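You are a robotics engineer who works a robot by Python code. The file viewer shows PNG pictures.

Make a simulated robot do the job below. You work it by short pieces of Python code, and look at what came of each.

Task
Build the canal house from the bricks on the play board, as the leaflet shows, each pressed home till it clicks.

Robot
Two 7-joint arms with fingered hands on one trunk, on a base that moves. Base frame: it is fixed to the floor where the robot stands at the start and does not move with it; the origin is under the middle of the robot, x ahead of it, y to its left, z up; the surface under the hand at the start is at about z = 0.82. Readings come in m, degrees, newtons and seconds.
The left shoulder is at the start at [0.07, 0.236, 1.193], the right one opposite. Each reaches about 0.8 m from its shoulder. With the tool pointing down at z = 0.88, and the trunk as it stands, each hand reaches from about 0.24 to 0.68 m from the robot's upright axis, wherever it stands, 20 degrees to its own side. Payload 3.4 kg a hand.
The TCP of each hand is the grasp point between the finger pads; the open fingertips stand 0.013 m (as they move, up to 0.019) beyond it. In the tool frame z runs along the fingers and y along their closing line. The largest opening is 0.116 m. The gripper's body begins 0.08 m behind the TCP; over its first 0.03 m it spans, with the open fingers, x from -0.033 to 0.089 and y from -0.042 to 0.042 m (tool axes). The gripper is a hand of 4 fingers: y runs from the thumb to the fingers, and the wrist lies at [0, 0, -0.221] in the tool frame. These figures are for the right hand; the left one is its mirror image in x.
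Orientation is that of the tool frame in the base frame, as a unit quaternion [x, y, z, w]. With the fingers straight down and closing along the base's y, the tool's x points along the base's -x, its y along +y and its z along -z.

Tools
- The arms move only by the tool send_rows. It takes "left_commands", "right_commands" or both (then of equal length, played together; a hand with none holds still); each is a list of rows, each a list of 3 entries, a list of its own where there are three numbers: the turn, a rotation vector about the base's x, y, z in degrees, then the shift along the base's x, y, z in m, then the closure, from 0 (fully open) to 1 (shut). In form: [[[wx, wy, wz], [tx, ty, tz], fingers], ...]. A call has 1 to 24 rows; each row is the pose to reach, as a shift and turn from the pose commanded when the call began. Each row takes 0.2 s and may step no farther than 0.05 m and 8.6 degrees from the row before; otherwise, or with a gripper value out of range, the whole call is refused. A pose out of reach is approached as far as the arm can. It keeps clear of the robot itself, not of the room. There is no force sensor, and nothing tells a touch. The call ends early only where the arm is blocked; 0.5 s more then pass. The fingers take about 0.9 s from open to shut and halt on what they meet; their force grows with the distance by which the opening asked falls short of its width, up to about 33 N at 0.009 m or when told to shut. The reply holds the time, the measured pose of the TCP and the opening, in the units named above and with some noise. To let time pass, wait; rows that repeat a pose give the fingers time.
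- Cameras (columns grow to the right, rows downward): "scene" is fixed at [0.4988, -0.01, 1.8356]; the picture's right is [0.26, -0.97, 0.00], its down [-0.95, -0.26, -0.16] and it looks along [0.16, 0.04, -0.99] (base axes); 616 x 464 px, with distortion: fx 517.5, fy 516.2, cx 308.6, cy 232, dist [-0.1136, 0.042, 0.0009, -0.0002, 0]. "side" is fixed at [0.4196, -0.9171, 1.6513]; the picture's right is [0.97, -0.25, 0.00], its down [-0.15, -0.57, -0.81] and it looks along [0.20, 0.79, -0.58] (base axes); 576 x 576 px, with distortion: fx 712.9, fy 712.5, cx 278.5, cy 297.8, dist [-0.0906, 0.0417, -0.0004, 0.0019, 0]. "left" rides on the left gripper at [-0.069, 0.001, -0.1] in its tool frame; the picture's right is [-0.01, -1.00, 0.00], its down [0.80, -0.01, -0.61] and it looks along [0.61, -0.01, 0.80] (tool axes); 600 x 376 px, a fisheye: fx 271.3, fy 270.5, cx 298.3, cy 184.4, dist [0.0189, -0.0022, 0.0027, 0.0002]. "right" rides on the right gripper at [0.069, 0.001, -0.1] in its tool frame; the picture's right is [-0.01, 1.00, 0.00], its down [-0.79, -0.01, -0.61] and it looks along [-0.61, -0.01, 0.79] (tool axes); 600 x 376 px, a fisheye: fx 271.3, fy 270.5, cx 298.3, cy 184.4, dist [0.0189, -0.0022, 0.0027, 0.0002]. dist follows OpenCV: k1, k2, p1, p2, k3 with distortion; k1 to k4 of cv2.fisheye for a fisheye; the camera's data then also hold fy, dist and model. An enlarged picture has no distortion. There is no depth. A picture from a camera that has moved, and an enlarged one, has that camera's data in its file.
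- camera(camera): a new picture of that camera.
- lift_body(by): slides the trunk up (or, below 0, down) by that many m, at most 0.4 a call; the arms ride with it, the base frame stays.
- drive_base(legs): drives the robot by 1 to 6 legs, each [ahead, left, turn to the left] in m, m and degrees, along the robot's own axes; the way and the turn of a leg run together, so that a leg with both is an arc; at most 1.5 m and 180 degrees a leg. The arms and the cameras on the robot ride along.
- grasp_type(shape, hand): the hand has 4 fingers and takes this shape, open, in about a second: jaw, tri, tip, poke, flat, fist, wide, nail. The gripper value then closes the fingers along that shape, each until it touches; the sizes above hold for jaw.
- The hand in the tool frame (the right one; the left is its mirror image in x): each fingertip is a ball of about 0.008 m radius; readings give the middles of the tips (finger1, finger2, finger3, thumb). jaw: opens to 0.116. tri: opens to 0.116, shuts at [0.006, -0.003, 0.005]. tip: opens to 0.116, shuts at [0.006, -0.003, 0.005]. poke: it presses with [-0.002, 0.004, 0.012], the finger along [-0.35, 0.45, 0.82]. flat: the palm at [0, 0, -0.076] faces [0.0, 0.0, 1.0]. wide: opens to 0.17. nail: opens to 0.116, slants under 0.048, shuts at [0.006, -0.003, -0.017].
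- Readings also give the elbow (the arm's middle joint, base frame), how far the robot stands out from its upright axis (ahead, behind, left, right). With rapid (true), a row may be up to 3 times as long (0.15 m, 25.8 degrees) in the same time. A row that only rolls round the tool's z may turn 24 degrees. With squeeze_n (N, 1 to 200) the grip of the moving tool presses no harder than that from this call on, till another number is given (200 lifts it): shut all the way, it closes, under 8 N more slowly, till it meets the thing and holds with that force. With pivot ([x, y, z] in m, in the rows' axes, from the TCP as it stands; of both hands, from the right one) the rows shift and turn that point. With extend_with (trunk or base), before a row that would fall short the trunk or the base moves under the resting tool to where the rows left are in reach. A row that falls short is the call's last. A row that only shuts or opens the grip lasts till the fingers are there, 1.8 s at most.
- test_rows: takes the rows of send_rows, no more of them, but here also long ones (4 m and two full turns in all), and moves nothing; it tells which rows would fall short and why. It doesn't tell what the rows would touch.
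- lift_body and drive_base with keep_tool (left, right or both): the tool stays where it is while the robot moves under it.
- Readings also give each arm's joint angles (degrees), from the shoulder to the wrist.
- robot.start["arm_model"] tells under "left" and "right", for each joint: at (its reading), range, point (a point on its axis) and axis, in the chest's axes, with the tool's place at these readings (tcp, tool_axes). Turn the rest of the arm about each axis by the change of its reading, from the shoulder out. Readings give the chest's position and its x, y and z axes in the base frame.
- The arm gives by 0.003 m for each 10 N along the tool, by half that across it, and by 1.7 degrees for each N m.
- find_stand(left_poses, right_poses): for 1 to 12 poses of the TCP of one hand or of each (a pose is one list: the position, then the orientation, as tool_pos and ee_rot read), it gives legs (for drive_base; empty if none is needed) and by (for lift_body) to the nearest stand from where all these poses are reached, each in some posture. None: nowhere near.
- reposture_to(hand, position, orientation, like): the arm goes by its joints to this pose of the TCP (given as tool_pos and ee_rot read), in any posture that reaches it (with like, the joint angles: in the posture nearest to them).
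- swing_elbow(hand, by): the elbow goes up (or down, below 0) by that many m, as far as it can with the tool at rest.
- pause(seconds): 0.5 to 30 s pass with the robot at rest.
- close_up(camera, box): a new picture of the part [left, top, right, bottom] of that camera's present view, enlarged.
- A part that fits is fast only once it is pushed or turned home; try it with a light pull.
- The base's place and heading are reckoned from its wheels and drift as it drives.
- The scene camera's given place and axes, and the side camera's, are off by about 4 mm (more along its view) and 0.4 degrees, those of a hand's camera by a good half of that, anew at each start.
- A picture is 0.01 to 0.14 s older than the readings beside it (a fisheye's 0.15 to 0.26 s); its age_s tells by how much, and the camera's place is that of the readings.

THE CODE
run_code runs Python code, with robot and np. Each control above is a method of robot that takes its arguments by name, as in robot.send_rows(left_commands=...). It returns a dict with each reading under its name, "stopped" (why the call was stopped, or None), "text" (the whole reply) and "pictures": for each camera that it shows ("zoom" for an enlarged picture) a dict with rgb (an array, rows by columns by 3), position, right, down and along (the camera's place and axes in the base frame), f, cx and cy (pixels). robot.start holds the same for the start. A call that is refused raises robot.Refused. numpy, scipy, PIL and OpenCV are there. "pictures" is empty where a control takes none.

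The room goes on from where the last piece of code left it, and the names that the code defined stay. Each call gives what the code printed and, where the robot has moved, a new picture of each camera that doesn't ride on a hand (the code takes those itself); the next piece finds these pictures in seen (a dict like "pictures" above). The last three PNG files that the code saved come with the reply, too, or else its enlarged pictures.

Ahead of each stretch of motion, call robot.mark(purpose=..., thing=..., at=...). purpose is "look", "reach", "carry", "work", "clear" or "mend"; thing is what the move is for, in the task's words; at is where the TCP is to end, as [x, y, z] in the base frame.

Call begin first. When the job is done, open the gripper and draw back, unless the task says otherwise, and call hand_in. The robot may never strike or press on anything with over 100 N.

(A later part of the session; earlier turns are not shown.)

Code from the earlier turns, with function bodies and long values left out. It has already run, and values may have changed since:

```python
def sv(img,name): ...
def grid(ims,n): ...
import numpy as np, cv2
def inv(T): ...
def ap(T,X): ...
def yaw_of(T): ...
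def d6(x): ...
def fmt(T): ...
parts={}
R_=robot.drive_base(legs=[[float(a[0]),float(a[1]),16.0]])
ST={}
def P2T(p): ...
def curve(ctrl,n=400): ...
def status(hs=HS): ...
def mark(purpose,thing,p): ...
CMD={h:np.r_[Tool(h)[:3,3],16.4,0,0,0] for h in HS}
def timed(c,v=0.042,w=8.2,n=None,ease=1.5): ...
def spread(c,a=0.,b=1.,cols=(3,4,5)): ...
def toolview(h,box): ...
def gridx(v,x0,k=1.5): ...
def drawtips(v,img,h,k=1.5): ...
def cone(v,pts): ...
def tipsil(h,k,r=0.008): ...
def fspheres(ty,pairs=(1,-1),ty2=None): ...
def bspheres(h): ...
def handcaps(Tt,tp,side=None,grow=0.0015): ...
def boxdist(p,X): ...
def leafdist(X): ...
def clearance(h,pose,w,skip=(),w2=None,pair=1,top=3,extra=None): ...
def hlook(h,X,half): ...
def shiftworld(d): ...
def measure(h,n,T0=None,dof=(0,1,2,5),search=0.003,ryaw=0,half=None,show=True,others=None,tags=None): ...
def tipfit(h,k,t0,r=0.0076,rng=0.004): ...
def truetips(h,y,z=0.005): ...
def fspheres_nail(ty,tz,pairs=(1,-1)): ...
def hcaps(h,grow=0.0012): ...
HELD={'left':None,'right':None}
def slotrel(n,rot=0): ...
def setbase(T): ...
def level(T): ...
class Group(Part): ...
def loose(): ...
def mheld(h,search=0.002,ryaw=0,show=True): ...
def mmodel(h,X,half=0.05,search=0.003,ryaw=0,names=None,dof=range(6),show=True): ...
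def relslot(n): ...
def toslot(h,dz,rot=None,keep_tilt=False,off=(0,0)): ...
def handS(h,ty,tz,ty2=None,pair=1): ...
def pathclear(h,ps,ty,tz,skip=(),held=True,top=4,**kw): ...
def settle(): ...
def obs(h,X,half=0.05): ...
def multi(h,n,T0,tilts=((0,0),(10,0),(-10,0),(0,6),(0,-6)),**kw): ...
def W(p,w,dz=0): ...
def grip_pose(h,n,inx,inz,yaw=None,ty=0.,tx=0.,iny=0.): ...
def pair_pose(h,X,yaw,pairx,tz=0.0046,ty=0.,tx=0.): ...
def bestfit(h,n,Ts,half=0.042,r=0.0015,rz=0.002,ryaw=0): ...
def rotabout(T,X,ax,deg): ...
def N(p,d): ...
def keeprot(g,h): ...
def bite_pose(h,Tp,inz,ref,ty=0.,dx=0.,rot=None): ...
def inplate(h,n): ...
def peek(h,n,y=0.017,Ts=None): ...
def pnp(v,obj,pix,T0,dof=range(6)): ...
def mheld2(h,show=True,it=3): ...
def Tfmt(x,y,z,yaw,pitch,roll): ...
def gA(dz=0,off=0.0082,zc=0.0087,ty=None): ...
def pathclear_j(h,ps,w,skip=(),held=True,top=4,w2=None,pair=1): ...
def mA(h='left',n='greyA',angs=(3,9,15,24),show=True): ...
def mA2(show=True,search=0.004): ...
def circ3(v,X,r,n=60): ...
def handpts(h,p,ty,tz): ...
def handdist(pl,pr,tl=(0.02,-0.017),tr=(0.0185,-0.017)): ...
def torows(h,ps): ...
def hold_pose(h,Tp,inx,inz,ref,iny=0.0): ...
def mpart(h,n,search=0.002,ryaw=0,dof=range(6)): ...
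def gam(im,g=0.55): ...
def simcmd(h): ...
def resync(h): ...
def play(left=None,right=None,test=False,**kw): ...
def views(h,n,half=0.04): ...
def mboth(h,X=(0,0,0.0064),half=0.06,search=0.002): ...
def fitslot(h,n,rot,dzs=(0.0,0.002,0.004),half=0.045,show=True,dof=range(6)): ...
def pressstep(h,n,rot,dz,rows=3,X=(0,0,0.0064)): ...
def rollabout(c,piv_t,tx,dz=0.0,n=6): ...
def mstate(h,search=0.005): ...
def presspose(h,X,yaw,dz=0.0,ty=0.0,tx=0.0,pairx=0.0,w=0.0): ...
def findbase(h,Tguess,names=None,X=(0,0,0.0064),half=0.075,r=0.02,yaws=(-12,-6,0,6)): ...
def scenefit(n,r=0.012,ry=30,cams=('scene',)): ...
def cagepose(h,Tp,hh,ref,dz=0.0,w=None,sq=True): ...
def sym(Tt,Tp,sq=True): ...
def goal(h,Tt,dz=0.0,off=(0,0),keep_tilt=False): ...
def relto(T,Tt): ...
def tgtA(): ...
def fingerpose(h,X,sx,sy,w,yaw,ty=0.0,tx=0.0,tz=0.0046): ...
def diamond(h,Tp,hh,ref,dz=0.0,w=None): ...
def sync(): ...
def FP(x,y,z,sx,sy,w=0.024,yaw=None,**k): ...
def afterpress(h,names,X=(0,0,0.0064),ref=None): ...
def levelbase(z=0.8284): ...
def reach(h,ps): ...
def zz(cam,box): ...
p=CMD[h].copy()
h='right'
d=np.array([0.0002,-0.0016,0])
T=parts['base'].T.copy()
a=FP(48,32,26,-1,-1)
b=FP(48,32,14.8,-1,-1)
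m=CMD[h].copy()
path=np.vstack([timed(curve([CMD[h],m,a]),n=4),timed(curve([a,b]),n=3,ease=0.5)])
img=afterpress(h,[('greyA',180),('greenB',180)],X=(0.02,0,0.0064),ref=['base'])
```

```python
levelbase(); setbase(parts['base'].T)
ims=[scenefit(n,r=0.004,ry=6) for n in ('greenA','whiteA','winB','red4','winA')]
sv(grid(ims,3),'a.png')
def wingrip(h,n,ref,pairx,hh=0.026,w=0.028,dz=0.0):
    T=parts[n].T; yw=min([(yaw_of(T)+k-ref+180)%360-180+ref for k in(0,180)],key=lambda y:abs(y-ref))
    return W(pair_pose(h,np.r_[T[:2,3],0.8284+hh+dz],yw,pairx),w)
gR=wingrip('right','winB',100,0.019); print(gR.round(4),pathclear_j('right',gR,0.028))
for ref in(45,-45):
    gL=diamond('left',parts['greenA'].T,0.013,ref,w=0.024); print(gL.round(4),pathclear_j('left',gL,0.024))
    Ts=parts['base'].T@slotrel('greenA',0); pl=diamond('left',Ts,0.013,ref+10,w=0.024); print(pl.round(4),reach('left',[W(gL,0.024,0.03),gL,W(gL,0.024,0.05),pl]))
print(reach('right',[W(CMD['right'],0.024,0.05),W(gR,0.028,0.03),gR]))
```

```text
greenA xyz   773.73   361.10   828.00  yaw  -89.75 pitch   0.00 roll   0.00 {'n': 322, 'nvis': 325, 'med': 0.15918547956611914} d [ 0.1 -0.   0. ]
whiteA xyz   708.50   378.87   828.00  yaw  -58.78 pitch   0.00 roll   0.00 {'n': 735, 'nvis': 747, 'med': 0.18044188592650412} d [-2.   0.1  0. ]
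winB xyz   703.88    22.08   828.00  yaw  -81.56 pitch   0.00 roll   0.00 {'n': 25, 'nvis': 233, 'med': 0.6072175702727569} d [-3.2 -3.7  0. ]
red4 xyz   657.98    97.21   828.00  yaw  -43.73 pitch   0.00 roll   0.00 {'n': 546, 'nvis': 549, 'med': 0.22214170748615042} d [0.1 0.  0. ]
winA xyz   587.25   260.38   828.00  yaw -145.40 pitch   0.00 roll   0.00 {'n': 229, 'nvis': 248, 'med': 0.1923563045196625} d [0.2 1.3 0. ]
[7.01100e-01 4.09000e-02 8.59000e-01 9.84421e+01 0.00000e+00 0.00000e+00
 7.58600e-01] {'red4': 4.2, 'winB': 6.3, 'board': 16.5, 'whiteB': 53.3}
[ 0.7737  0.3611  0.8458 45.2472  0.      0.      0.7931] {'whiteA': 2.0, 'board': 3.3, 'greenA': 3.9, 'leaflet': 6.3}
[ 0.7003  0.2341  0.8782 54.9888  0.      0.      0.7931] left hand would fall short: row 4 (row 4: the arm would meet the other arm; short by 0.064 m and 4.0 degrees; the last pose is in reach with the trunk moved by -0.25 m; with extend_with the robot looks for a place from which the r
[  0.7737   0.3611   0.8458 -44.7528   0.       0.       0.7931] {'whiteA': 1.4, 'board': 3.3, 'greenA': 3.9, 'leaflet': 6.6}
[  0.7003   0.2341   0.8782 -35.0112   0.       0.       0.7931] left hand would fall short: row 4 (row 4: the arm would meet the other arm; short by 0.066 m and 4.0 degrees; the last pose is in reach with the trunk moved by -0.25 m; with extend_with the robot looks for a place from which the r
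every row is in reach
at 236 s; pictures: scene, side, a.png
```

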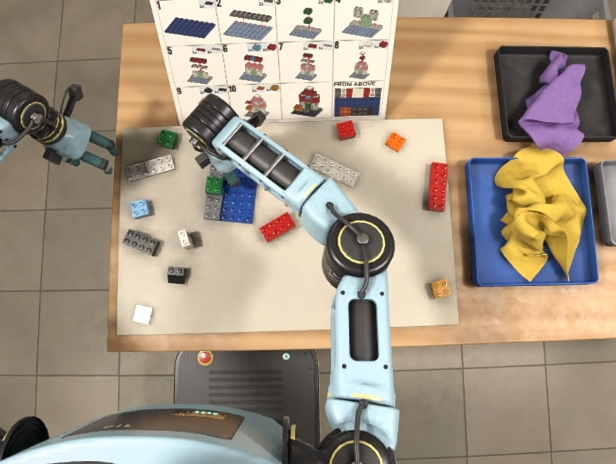

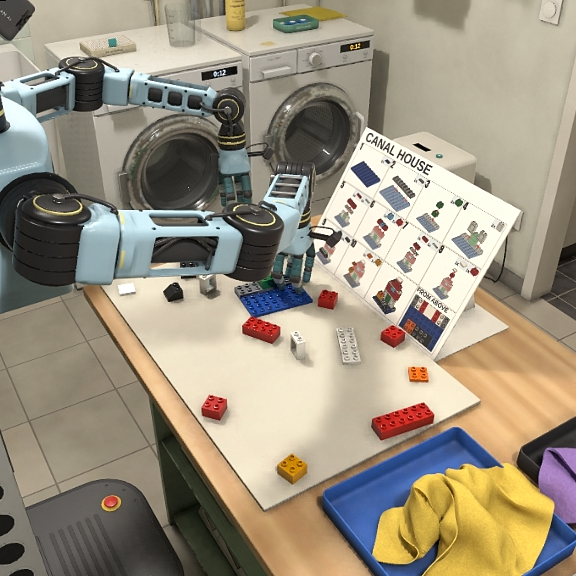

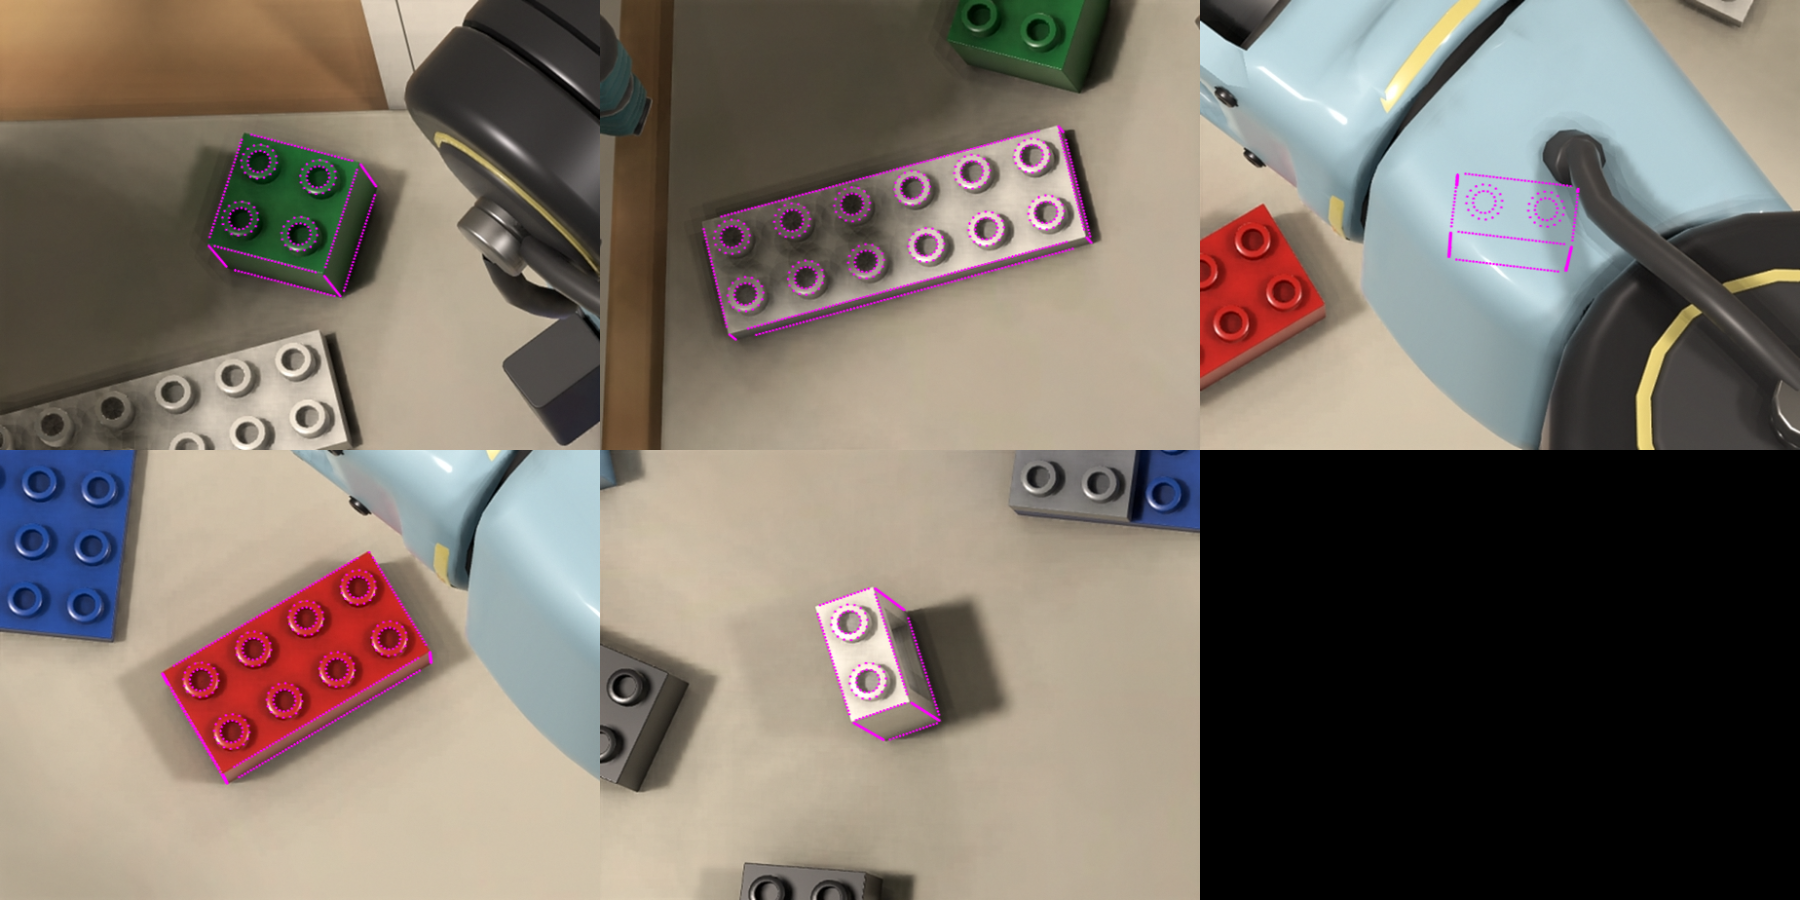

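```python
parts['winB'].T=Tfmt(707.1,25.76,828.4,-82.63,0,0); print(fmt(parts['winB'].T))
gR=wingrip('right','winB',100,0.019); hR=W(gR,0.028,0.028)
c0=CMD['right']; m1=W(c0,0.024,0.045); m1[:2]+= [-0.004,-0.004]; m2=W(hR,0.028,0.018)
pr=timed(spread(curve([c0,m1,m2,hR]),0.15,0.9,cols=(3,6)))
gL=diamond('left',parts['greenA'].T,0.013,45,w=0.024); hL=W(gL,0.024,0.024)
l0=CMD['left']; ml=W(hL,0.024,0.03)
pl=timed(spread(curve([l0,ml,hL]),0,0.8,cols=(3,4,5,6)),n=len(pr)-2); pl=np.vstack([[l0]*2,pl])
print(len(pr),pathclear_j('right',pr,0.026),pathclear_j('left',pl[len(pl)//2:],0.03),pathclear_j('left',pl[:len(pl)//2+1],0.056))
print([round(handdist(a,b,(0.025,0.005),(0.021,0.005))) for a,b in zip(pl,pr)])
print(play(left=pl,right=pr,test=True)[:300])
```

```text
xyz   707.10    25.76   828.40  yaw  -82.63 pitch   0.00 roll   0.00
9 {'greyA': 3.7, 'greenB': 6.3, 'base': 8.4, 'winB': 12.6} {'greenA': 14.1, 'leaflet': 15.6, 'whiteA': 20.5, 'board': 27.3} {'greenA': 43.3, 'whiteA': 49.4, 'board': 52.5, 'lblue': 68.4}
[149, 169, 185, 189, 190, 189, 192, 197, 200]
every row is in reach
left fingertips at the last pose, as now bent (base frame): [[0.76, 0.4, 0.864], [0.734, 0.373, 0.865], [0.785, 0.322, 0.864], [0.811, 0.349, 0.865]]
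right fingertips at the last pose, as now bent (base frame): [[0.687, 0.023, 0.882], [0.682, 0.061, 0.882], [0.721, 0.066, 0.883
at 236 s; pictures: scene, side
```

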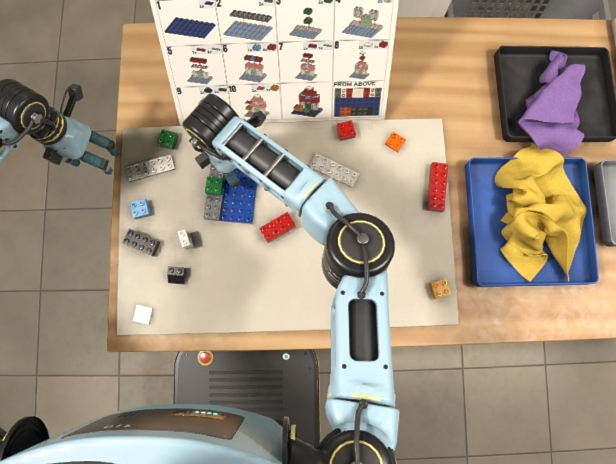

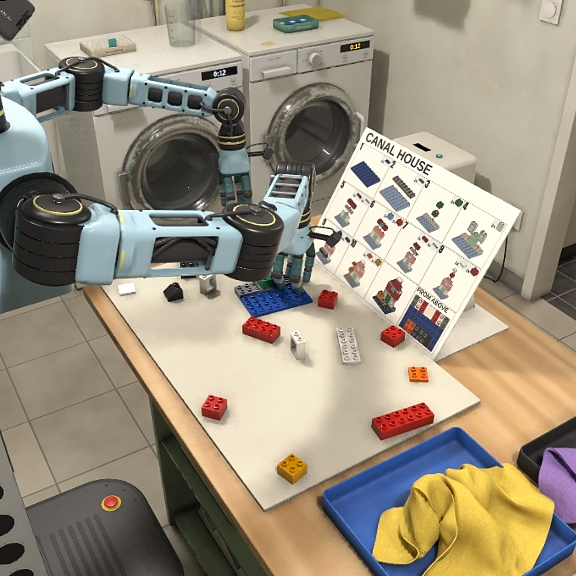

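```python
c1=W(c0,0.024,0.010)
pr=np.vstack([c1,timed(spread(curve([c1,m1,m2,hR]),0.15,0.9,cols=(3,6)),ease=1.2)])
pl=timed(spread(curve([l0,ml,hL]),0,0.8,cols=(3,4,5,6)),n=len(pr)-2); pl=np.vstack([[l0]*2,pl])
mark('reach','upper green brick (left hand) and window (right hand)',hL)
r=play(left=pl,right=pr); settle(); status()
print(simcmd('right')[0]*1000,simcmd('left')[0]*1000)
TA=mpart('left','greenA',search=0.003,dof=(0,1,2,5)); TB=mpart('right','winB',search=0.004,ryaw=3,dof=(0,1,2,5))
sv(grid([ST['img','greenA'],ST['img','winB']],2),'a.png')
```

```text
left t 239.5 at [772.9 360.3 869.1] [45.03  0.08  0.08] err [-0.83 -0.78 -0.7 ] [-0.22  0.08  0.08] open 0.024 q [82.9, 4.8, -99.9, 37.8, -86.1, 77.8, -28.2]
   tips [[-20.0, 20.2, 4.7], [18.8, 20.4, 4.8], [19.0, -20.3, 5.1], [-19.6, -20.8, 5.6]]
right t 239.5 at [703.4  44.5 890. ] [9.713e+01 3.400e-01 2.000e-02] err [-1.3  -0.14  2.99] [-0.24  0.34  0.02] open 0.0278 q [70.9, 49.7, -81.4, 106.4, -103.7, 87.9, 65.4]
   tips [[18.8, 21.4, 4.8], [-19.5, 22.6, 5.5], [-19.4, -21.6, 5.2], [19.1, -22.5, 3.6]]
[-0.15547389 -0.15417233  0.025     ] [-1.53948096 -0.38227778 -0.55      ]
left greenA d [0.16 0.1  0.38] xyz   774.22   361.10   829.76  yaw  -89.39 pitch   0.00 roll   0.00 n 256/270 med 0.39
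   in tool xyz    -0.34    -0.34    40.04  yaw  -45.36 pitch   0.00 roll 180.00
   tips in part [[-28.4, -0.4, 35.3], [-1.3, -28.2, 35.2], [27.8, 0.3, 34.9], [1.0, 28.1, 34.4]]
right winB d [-0.03 -0.04  0.19] xyz   709.45    25.46   826.14  yaw  -82.34 pitch   0.00 roll   0.00 n 203/204 med 0.25
   in tool xyz    19.59    -2.29    60.86  yaw   -0.29 pitch   0.00 roll 180.00
   tips in part [[-0.9, -23.7, 56.1], [-39.2, -24.7, 55.4], [-38.9, 19.5, 55.7], [-0.4, 20.2, 57.3]]
at 240 s; pictures: scene, side, a.png
```

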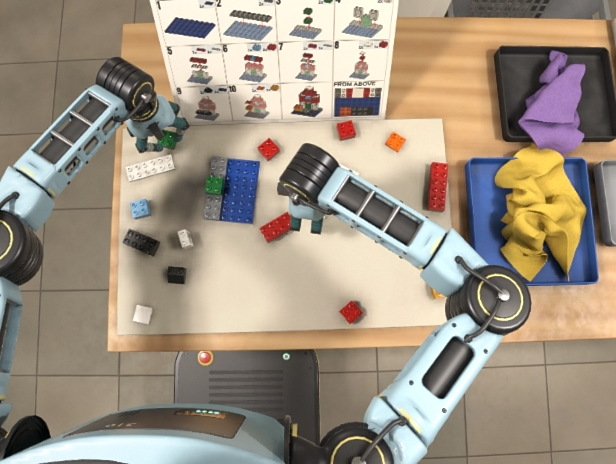

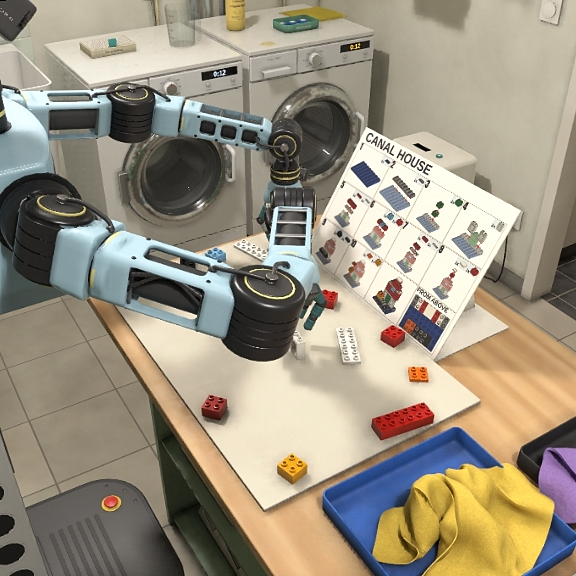

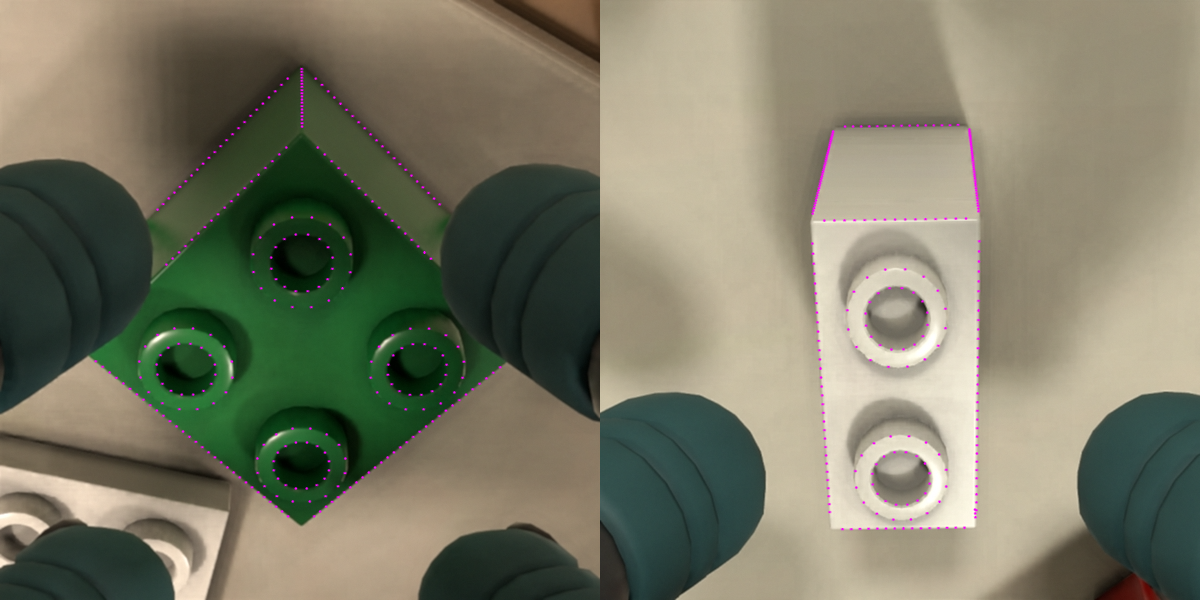

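```python
gL=diamond('left',parts['greenA'].T,0.0125,45,w=0.024)
T=parts['winB'].T; gR=W(pair_pose('right',np.r_[T[:2,3],T[2,3]+0.0255],(yaw_of(T)+180),0.019),0.028)
print(gL.round(4),gR.round(4),pathclear_j('left',gL,0.024),pathclear_j('right',gR,0.028))
mL=CMD['left'].copy(); mL[:2]=gL[:2]; mL[2]-=0.008; mR=CMD['right'].copy(); mR[:2]=gR[:2]; mR[2]-=0.008
pl=np.vstack([timed(curve([CMD['left'],mL,gL]),n=4)]+[W(gL,w) for w in(0.016,0.0115,0.007,0.007)])
pr=np.vstack([timed(curve([CMD['right'],mR,gR]),n=4)]+[W(gR,w) for w in(0.020,0.015,0.010,0.010)])
mark('reach','upper green brick (left hand) and window (right hand)',gL)
r=play(left=pl,right=pr,squeeze_n=8); settle(); status()
TA=mpart('left','greenA',search=0.002); TB=mpart('right','winB',search=0.003,ryaw=3)
sv(grid([ST['img','greenA'],ST['img','winB']],2),'a.png')
```

```text
[ 0.7742  0.3611  0.8471 45.6088  0.      0.      0.7931] [7.06900e-01 4.43000e-02 8.56200e-01 9.76567e+01 0.00000e+00 0.00000e+00
 7.58600e-01] {'whiteA': 3.1, 'greenA': 3.9, 'board': 4.6, 'leaflet': 6.4} {'red4': 4.4, 'winB': 6.3, 'board': 13.7, 'whiteB': 47.7}
left t 243.4 at [775.2 360.6 847.1] [45.54  0.11  0.09] err [ 0.98 -0.54  0.07] [-0.07  0.11  0.09] open 0.0089 q [80.1, 1.3, -100.1, 30.9, -86.2, 76.2, -30.9]
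   tips [[-18.9, 8.8, 3.6], [18.8, 8.4, 2.9], [18.8, -9.5, 2.9], [-18.7, -10.1, 3.2]]
right t 243.4 at [706.5  44.8 858.4] [9.712e+01 2.100e-01 8.000e-02] err [-0.46  0.49  2.21] [-0.54  0.21  0.08] open 0.0103 q [68.0, 48.5, -83.0, 103.5, -106.6, 84.3, 64.3]
   tips [[18.8, 12.3, 4.3], [-19.1, 12.9, 5.2], [-19.3, -12.5, 4.9], [18.7, -13.3, 4.6]]
left greenA d [ 0.04 -0.01  0.09] xyz   774.20   361.02   829.69  yaw  -89.56 pitch   0.02 roll   1.03 n 190/195 med 0.21
   in tool xyz     0.07    -0.04    17.37  yaw  -44.83 pitch  -0.02 roll -178.97
   tips in part [[-19.7, 7.4, 13.6], [7.3, -18.9, 14.8], [19.9, -6.2, 14.6], [-6.2, 20.6, 13.8]]
right winB d [-0.02 -0.01 -0.03] xyz   708.59    25.80   827.39  yaw  -82.08 pitch   0.22 roll  -0.70 n 196/202 med 0.28
   in tool xyz    18.55     0.81    28.85  yaw   -0.26 pitch  -0.22 roll 179.30
   tips in part [[0.1, -11.8, 24.4], [-37.8, -12.2, 23.4], [-37.9, 13.2, 24.0], [0.1, 13.8, 24.4]]
at 243 s; pictures: scene, side, a.png
```

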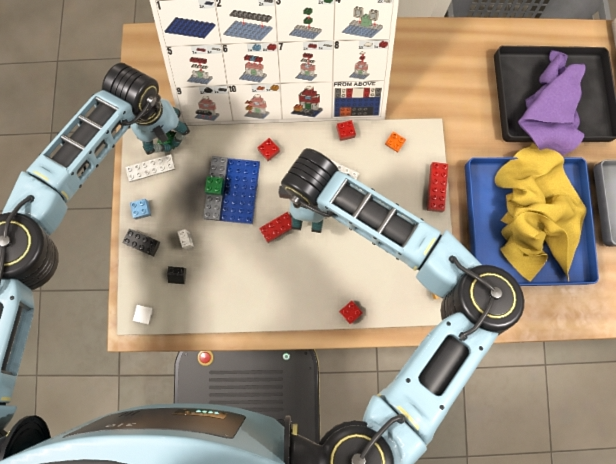

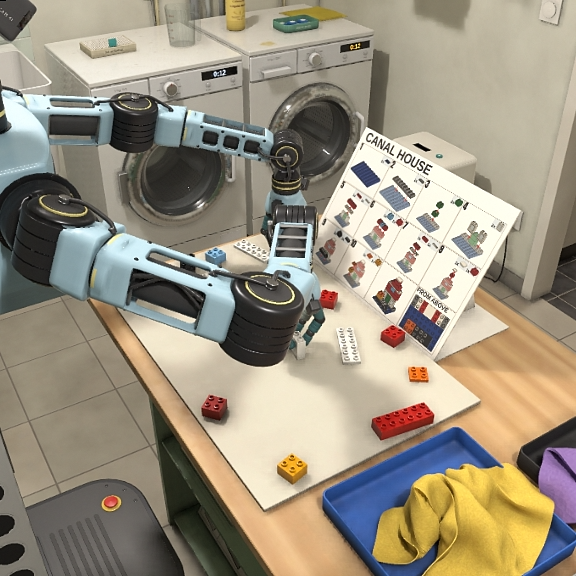

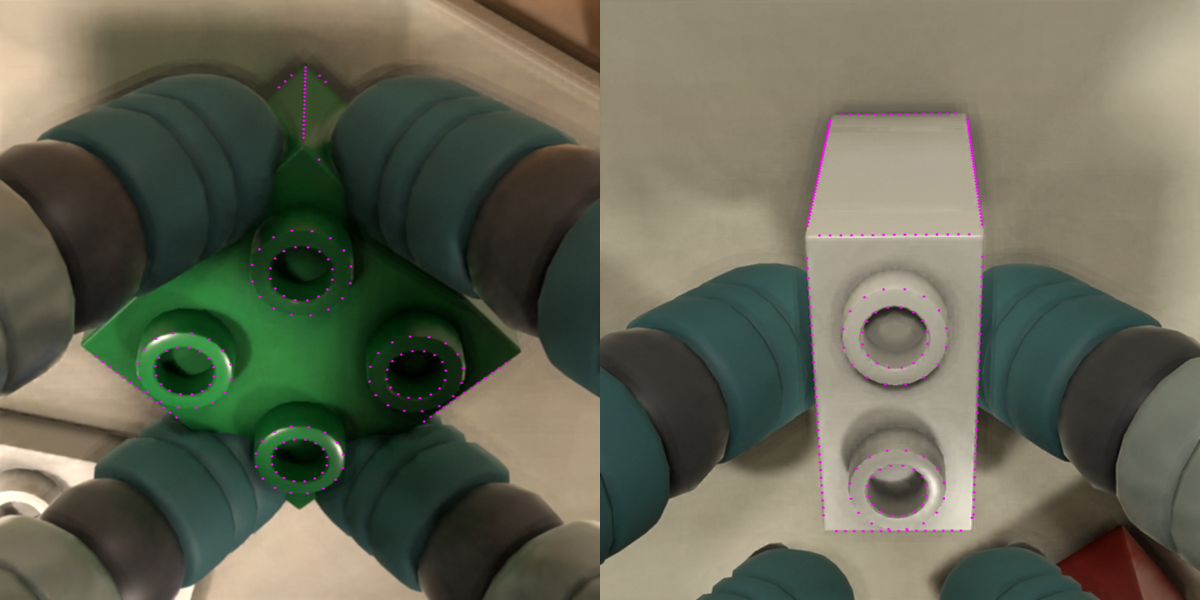

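```python
h='left'; HELD[h]=('greenA',inv(P2T(CMD[h]))@parts['greenA'].T)
def slotT(n,Tp=None,sq=None):
    Tp=parts[n].T if Tp is None else Tp; sq=(parts[n].nx==parts[n].ny) if sq is None else sq
    return sym(parts['base'].T@slotrel(n,0),Tp,sq)
Tt=slotT('greenA'); g=goal(h,Tt,0.012,keep_tilt=True); print(fmt(Tt),g.round(4))
c0=CMD[h]; m1=c0.copy(); m1[2]=g[2]+0.006; m1[:2]+=[-0.004,0]; m2=g.copy(); m2[2]+=0.014
pl=timed(spread(curve([c0,m1,m2,g]),0.2,0.85,cols=(3,)),v=0.036)
pr=np.array([W(CMD['right'],w) for w in(0.006,0.002)])
print(len(pl),pathclear_j(h,pl,0.004),[round(handdist(a,CMD['right'],(0.012,0.005),(0.012,0.005))) for a in pl])
mark('carry','upper green brick',g)
r=play(left=pl,right=pr); settle(); status()
img=mboth('left',X=(0,0.016,0.015),half=0.06,search=0.003)
TB=mpart('right','winB',search=0.002,ryaw=2)
sv(grid([img,ST['img','winB']],2)[:,:1800],'a.png')
```

```text
xyz   700.29   234.10   860.40  yaw  -80.01 pitch   0.00 roll   0.00 [ 0.7003  0.2342  0.8898 55.164   0.      0.      0.9397]
7 {'greenB': 8.2, 'whiteA': 10.7, 'board': 10.7, 'leaflet': 19.7} [199, 186, 160, 131, 102, 76, 69]
left t 246.6 at [698.2 232.4 890.5] [55.16  0.29  0.2 ] err [-2.14 -1.79  0.68] [-0.01  0.29  0.2 ] open 0.0089 q [87.2, 7.9, -101.0, 71.8, -88.9, 78.3, 12.7]
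   tips [[-18.9, 8.8, 3.6], [18.8, 8.4, 2.9], [18.8, -8.5, 3.1], [-18.7, -10.1, 3.2]]
right t 246.6 at [706.5  44.6 858.4] [9.712e+01 2.000e-01 8.000e-02] err [-0.46  0.3   2.12] [-0.54  0.2   0.08] open 0.0006 q [68.0, 48.5, -83.0, 103.5, -106.6, 84.3, 64.2]
   tips [[18.8, 7.1, 4.3], [-18.9, 5.9, 3.9], [-19.1, -6.6, 3.7], [18.4, -7.7, 3.6]]
left greenA d [ 0.01 -0.   -0.  ] xyz   700.37   234.24   872.49  yaw  -79.95 pitch   0.07 roll   0.75 n 192/195 med 0.27
   in tool xyz    -0.08    -0.03    17.29  yaw  -44.89 pitch  -0.07 roll -179.25 moved [-0.16  0.01 -0.09]
left model d [ 3.    2.3  -2.26] xyz   708.84   204.89   826.14  yaw    9.82 pitch  -0.96 roll   0.34 n 651/969 med 0.41
rel xyz    -2.57    -1.36    14.21  yaw    0.23 pitch   0.21 roll  -0.26
right winB d [-0.02 -0.01  0.04] xyz   709.51    27.20   833.37  yaw  -83.58 pitch   3.16 roll   0.10 n 197/202 med 0.25
   in tool xyz    17.29    -0.29    22.87  yaw    1.24 pitch  -3.16 roll -179.90
   tips in part [[0.6, -7.3, 18.6], [-37.0, -6.9, 17.0], [-37.5, 5.6, 17.1], [-0.1, 7.5, 19.3]]
at 247 s; pictures: scene, side, a.png
```

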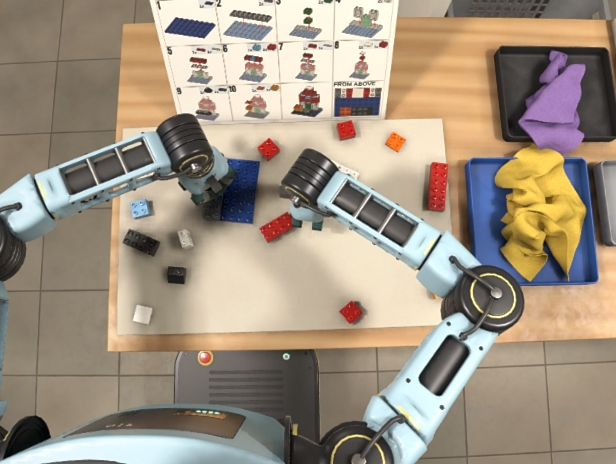

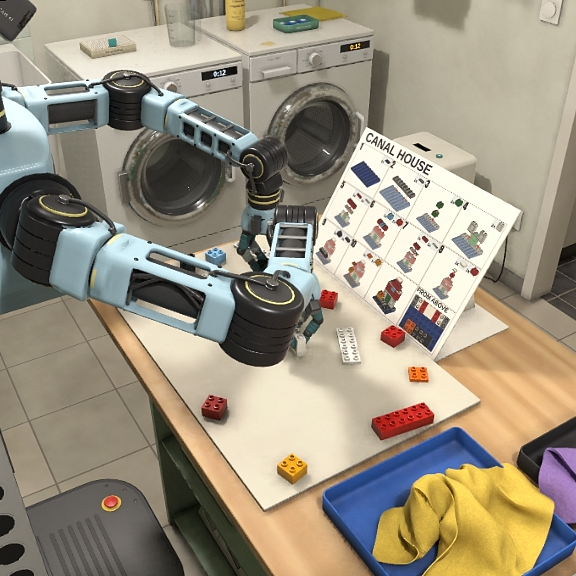

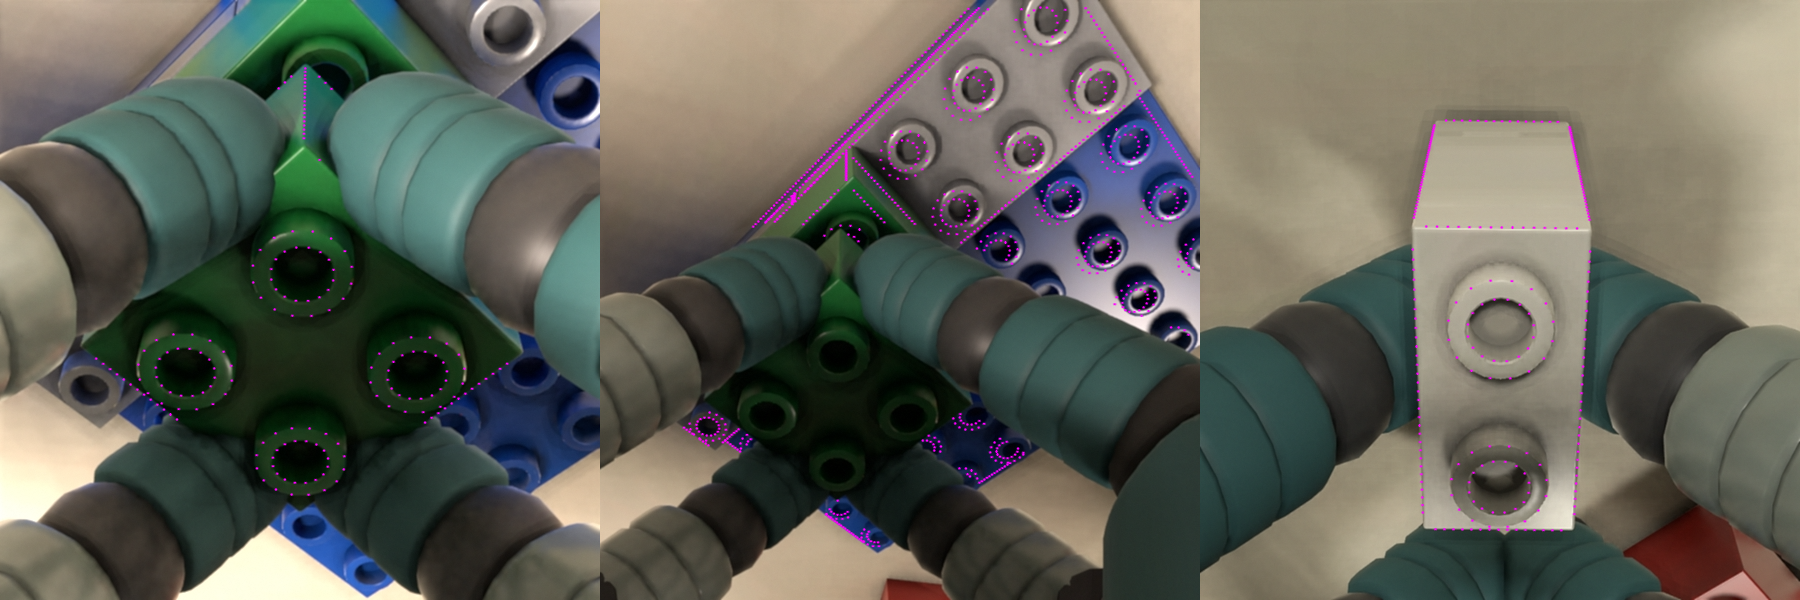

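```python
HELD['right']=('winB',inv(P2T(CMD['right']))@parts['winB'].T)
def mm2(h,X=(0,0.016,0.015),half=0.06,search=0.003,names=None,it=3,show=True):
    T=level(parts['base'].T); setbase(T)
    mmodel(h,ap(parts['base'].T,X),half,search=search,ryaw=1.5 if search else 0,names=names,dof=(0,1,2,5),show=False)
    for i in range(it): mmodel(h,ap(parts['base'].T,X),half,search=0,names=names,show=(show and i==it-1))
levelbase(); mm2('left'); print('rel',fmt(relto(parts['greenA'].T,slotT('greenA'))))
sv(ST['img','model'],'a.png')
```

```text
left model d [-0. -0. -0.] xyz   710.52   205.64   828.27  yaw    9.67 pitch  -0.43 roll   0.30 n 1025/1047 med 0.29
rel xyz    -4.88    -1.88    12.10  yaw    0.38 pitch  -0.32 roll  -0.22
at 247 s; pictures: a.png
```

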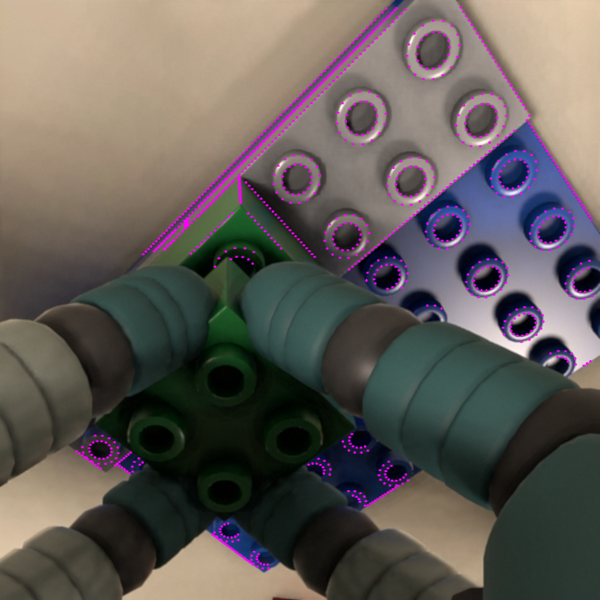

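```python
def approach(h,dz,gain=0.85,rows=3,keep_tilt=True,Tt=None,off=(0,0),go=True):
    n=HELD[h][0]; Tt=slotT(n) if Tt is None else Tt; g=goal(h,Tt,dz,off=off,keep_tilt=keep_tilt); g[:2]=CMD[h][:2]+gain*(g[:2]-CMD[h][:2])
    m=g.copy(); m[2]=(g[2]+CMD[h][2])/2
    ps=timed(curve([CMD[h],m,g]),n=rows,ease=0.7)
    if go: play(**{h:ps}); settle(); status([h])
    return ps
def check(h,X=(0,0.016,0.015),half=0.06,search=0.0015,Tt=None,names=None):
    n=HELD[h][0]; mheld2(h); mm2(h,X,half,search,names=names); print('rel',fmt(relto(parts[n].T,slotT(n) if Tt is None else Tt)))
    return grid([ST['img',n],ST['img','model']],2)
h='left'; approach(h,0.0062,gain=0.85)
sv(check(h),'a.png')
```

```text
left t 248.1 at [701.3 235.6 884. ] [55.14  0.27  0.19] err [-2.9  -0.89  0.1 ] [0.36 0.27 0.19] open 0.0092 q [86.5, 7.4, -101.2, 70.0, -89.1, 77.8, 11.5]
   tips [[-18.9, 8.8, 3.6], [18.8, 8.4, 2.9], [18.8, -8.5, 3.1], [-18.7, -10.1, 3.2]]
left greenA d [0.   0.   0.01] xyz   704.10   236.60   866.58  yaw  -80.85 pitch   0.81 roll   0.92 n 194/195 med 0.29
   in tool xyz    -0.02     0.11    17.34  yaw  -44.37 pitch  -0.81 roll -179.08 moved [0.07 0.14 0.05]
left model d [0.   0.   0.01] xyz   710.01   205.21   828.84  yaw    9.27 pitch  -0.47 roll   0.28 n 900/917 med 0.29
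rel xyz    -0.47     0.12     5.59  yaw   -0.13 pitch  -0.46 roll   0.53
at 248 s; pictures: scene, side, a.png
```

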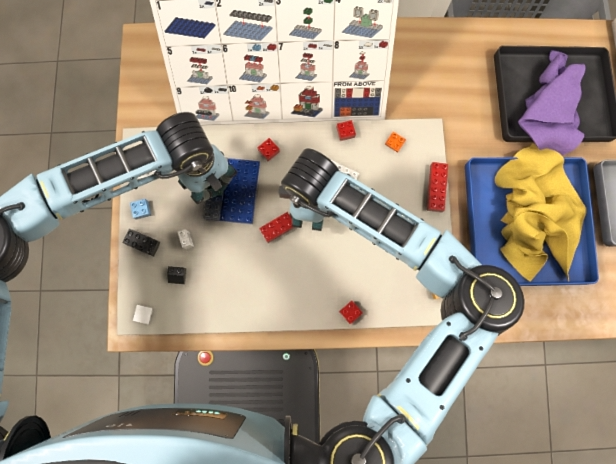

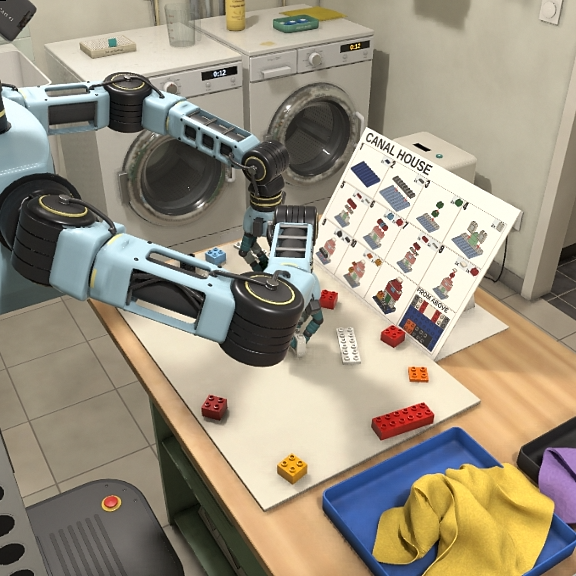

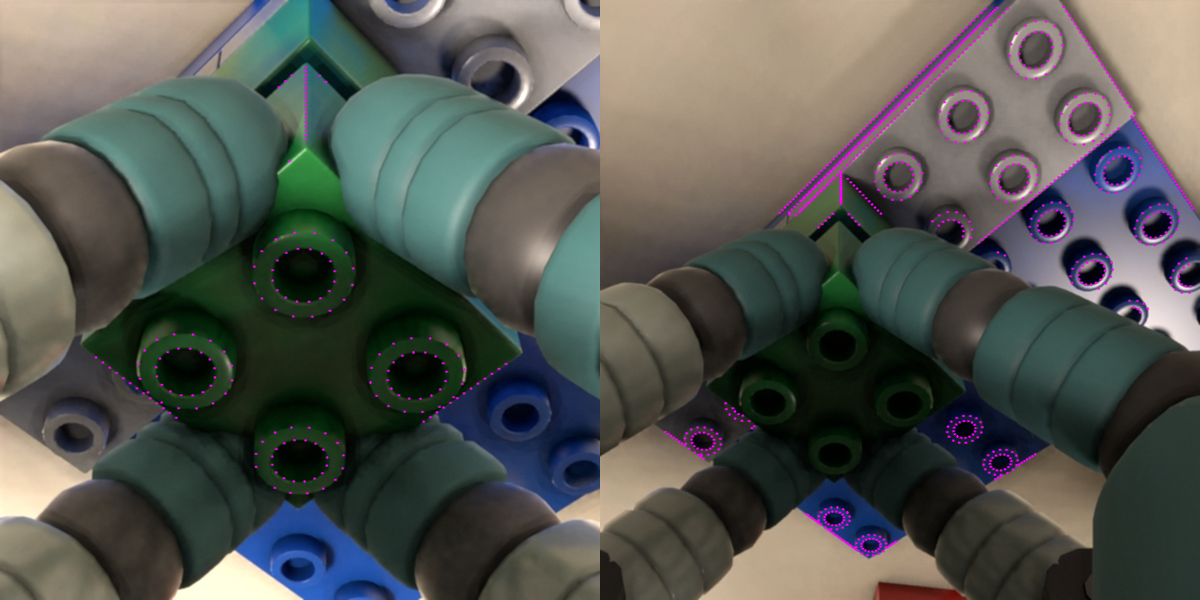

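```python
h='left'; approach(h,0.0012,gain=0.5,rows=2)
def check2(h,X=(0,0.016,0.015),half=0.06,Tt=None,names=None,search=0.002):
    n=HELD[h][0]; sync(); T=measure(h,n,dof=range(6),search=search,show=False); parts[n].T=T; HELD[h]=(n,inv(P2T(CMD[h]))@T)
    return check(h,X,half,0.0015,Tt,names)
sv(check2(h),'a.png')
```

```text
left t 249.5 at [702.6 235.7 882. ] [55.21  0.27  0.1 ] err [-1.87 -0.83  2.49] [0.3  0.27 0.1 ] open 0.0087 q [86.2, 7.1, -101.3, 69.2, -89.2, 77.6, 11.2]
   tips [[-18.9, 8.8, 3.6], [18.8, 8.4, 2.9], [18.8, -8.5, 3.1], [-18.7, -10.1, 3.2]]
left greenA d [0.04 0.04 0.05] xyz   704.05   236.85   862.69  yaw  -80.45 pitch   1.07 roll   0.56 n 194/195 med 0.30
   in tool xyz    -0.05     0.51    16.84  yaw  -44.64 pitch  -1.07 roll -179.44 moved [-0.04 -0.02 -0.02]
left model d [-0. -0. -0.] xyz   709.37   205.42   826.87  yaw    9.38 pitch  -0.43 roll   0.33 n 872/891 med 0.28
rel xyz     0.15     0.08     3.64  yaw    0.16 pitch  -0.13 roll   0.74
at 250 s; pictures: scene, side, a.png
```

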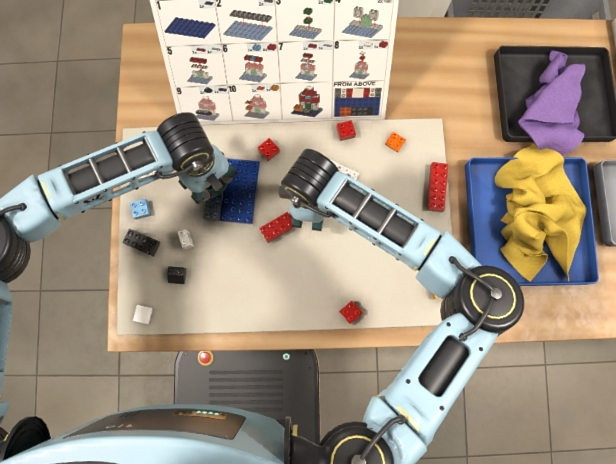

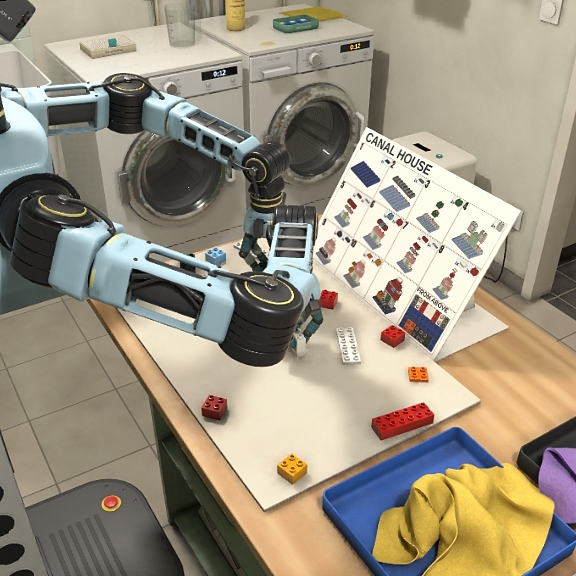

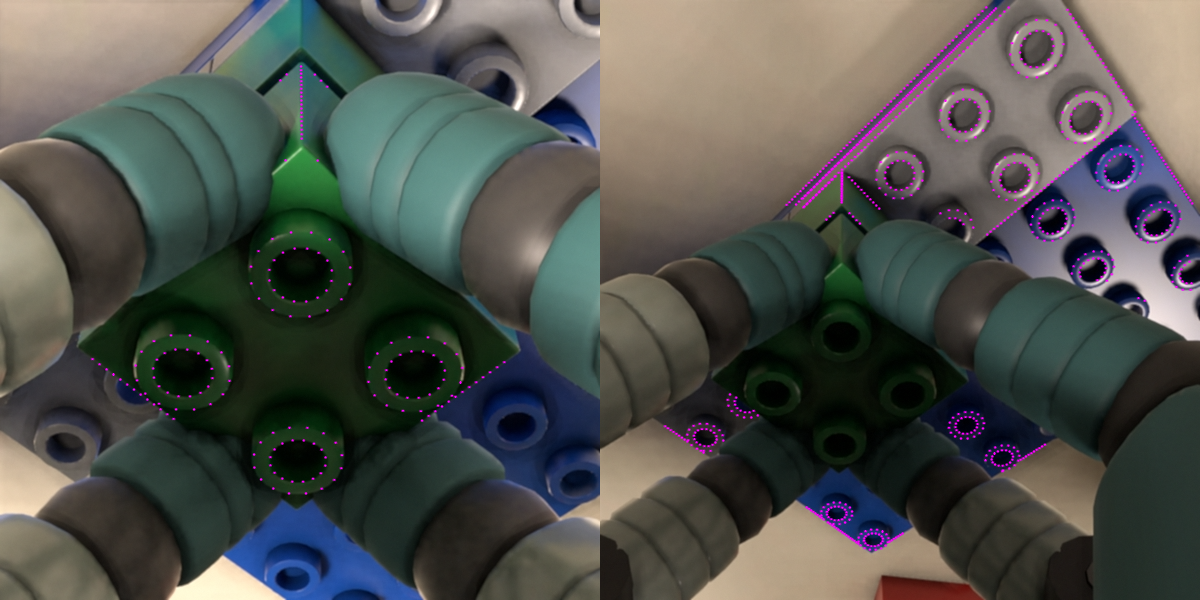

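```python
h='left'
p=W(CMD[h],0.003); mark('work','upper green brick',W(p,0.003,-0.006))
r=play(left=[p,W(p,0.003,-0.002),W(p,0.003,-0.004),W(p,0.003,-0.006)],squeeze_n=16); settle(); status([h])
T=parts['base'].T.copy(); T[2,3]=0.8284-(R_[h+'_tool_pos'][2]-CMD[h][2]); setbase(T)
sv(check2(h,search=0.003),'a.png')
```

```text
left t 251.2 at [703.5 235.5 878.2] [55.08  0.34  0.13] err [-0.9  -1.01  4.67] [0.18 0.34 0.13] open 0.009 q [85.7, 6.7, -101.4, 68.3, -89.3, 77.3, 10.6]
   tips [[-18.8, 8.2, 1.9], [18.8, 8.4, 2.9], [18.8, -8.5, 3.1], [-19.4, -8.9, 2.7]]
left greenA d [ 0.01 -0.02 -0.01] xyz   704.15   236.85   857.19  yaw  -80.39 pitch   1.20 roll   1.39 n 187/187 med 0.29
   in tool xyz    -0.10     0.43    16.35  yaw  -44.70 pitch  -1.20 roll -178.61 moved [ 0.   -0.02 -0.02]
left model d [0.   0.04 0.02] xyz   709.47   205.52   823.98  yaw    9.45 pitch  -0.45 roll   0.38 n 857/878 med 0.28
rel xyz     0.16    -0.00     0.99  yaw    0.14 pitch  -0.94 roll   0.82
at 251 s; pictures: scene, side, a.png
```

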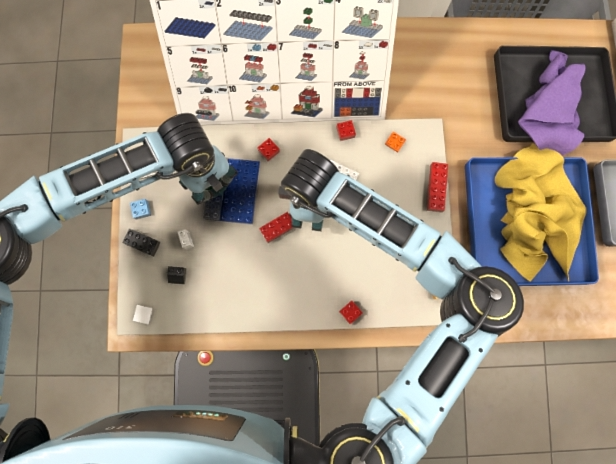

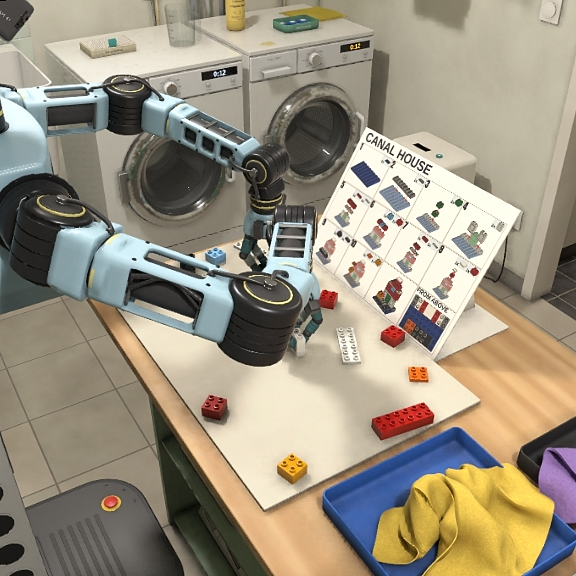

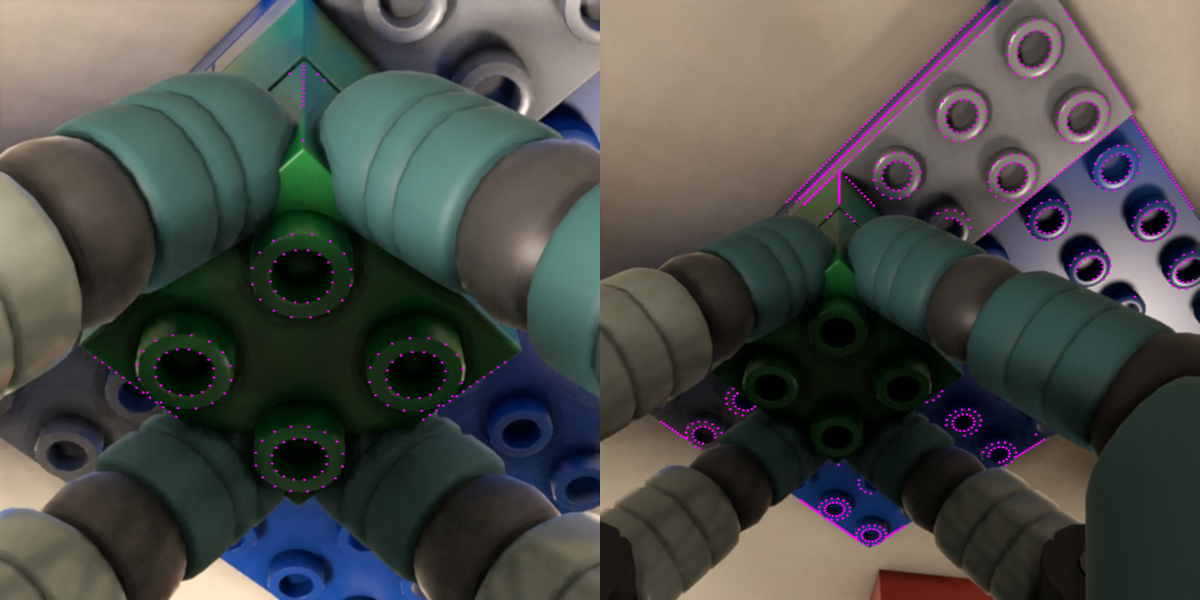

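```python
h='left'
p=CMD[h].copy()
r=play(left=[W(p,0.003,-0.002),W(p,0.003,-0.0035)]); settle(); status([h])
T=parts['base'].T.copy(); T[2,3]=0.8284-(R_[h+'_tool_pos'][2]-CMD[h][2]); setbase(T)
sv(check2(h,search=0.002),'a.png')
```

```text
left t 252.4 at [702.5 235.8 877.1] [5.492e+01 4.800e-01 5.000e-02] err [-1.91 -0.67  7.05] [0.01 0.48 0.05] open 0.0098 q [85.4, 6.4, -101.4, 67.5, -89.1, 77.3, 10.0]
   tips [[-18.6, 9.0, 2.9], [18.8, 8.4, 2.9], [18.8, -8.5, 3.1], [-19.8, -8.2, 2.2]]
left greenA d [-0.    0.    0.01] xyz   703.87   236.88   854.06  yaw  -80.43 pitch   0.65 roll   0.44 n 185/187 med 0.28
   in tool xyz     0.03     0.68    15.98  yaw  -44.66 pitch  -0.65 roll -179.56 moved [-0.02  0.   -0.02]
left model d [-0. -0.  0.] xyz   709.46   205.78   821.64  yaw    9.47 pitch  -0.66 roll   0.51 n 849/879 med 0.25
rel xyz    -0.03    -0.12     0.13  yaw    0.09 pitch   0.22 roll   0.14
at 252 s; pictures: scene, side, a.png
```

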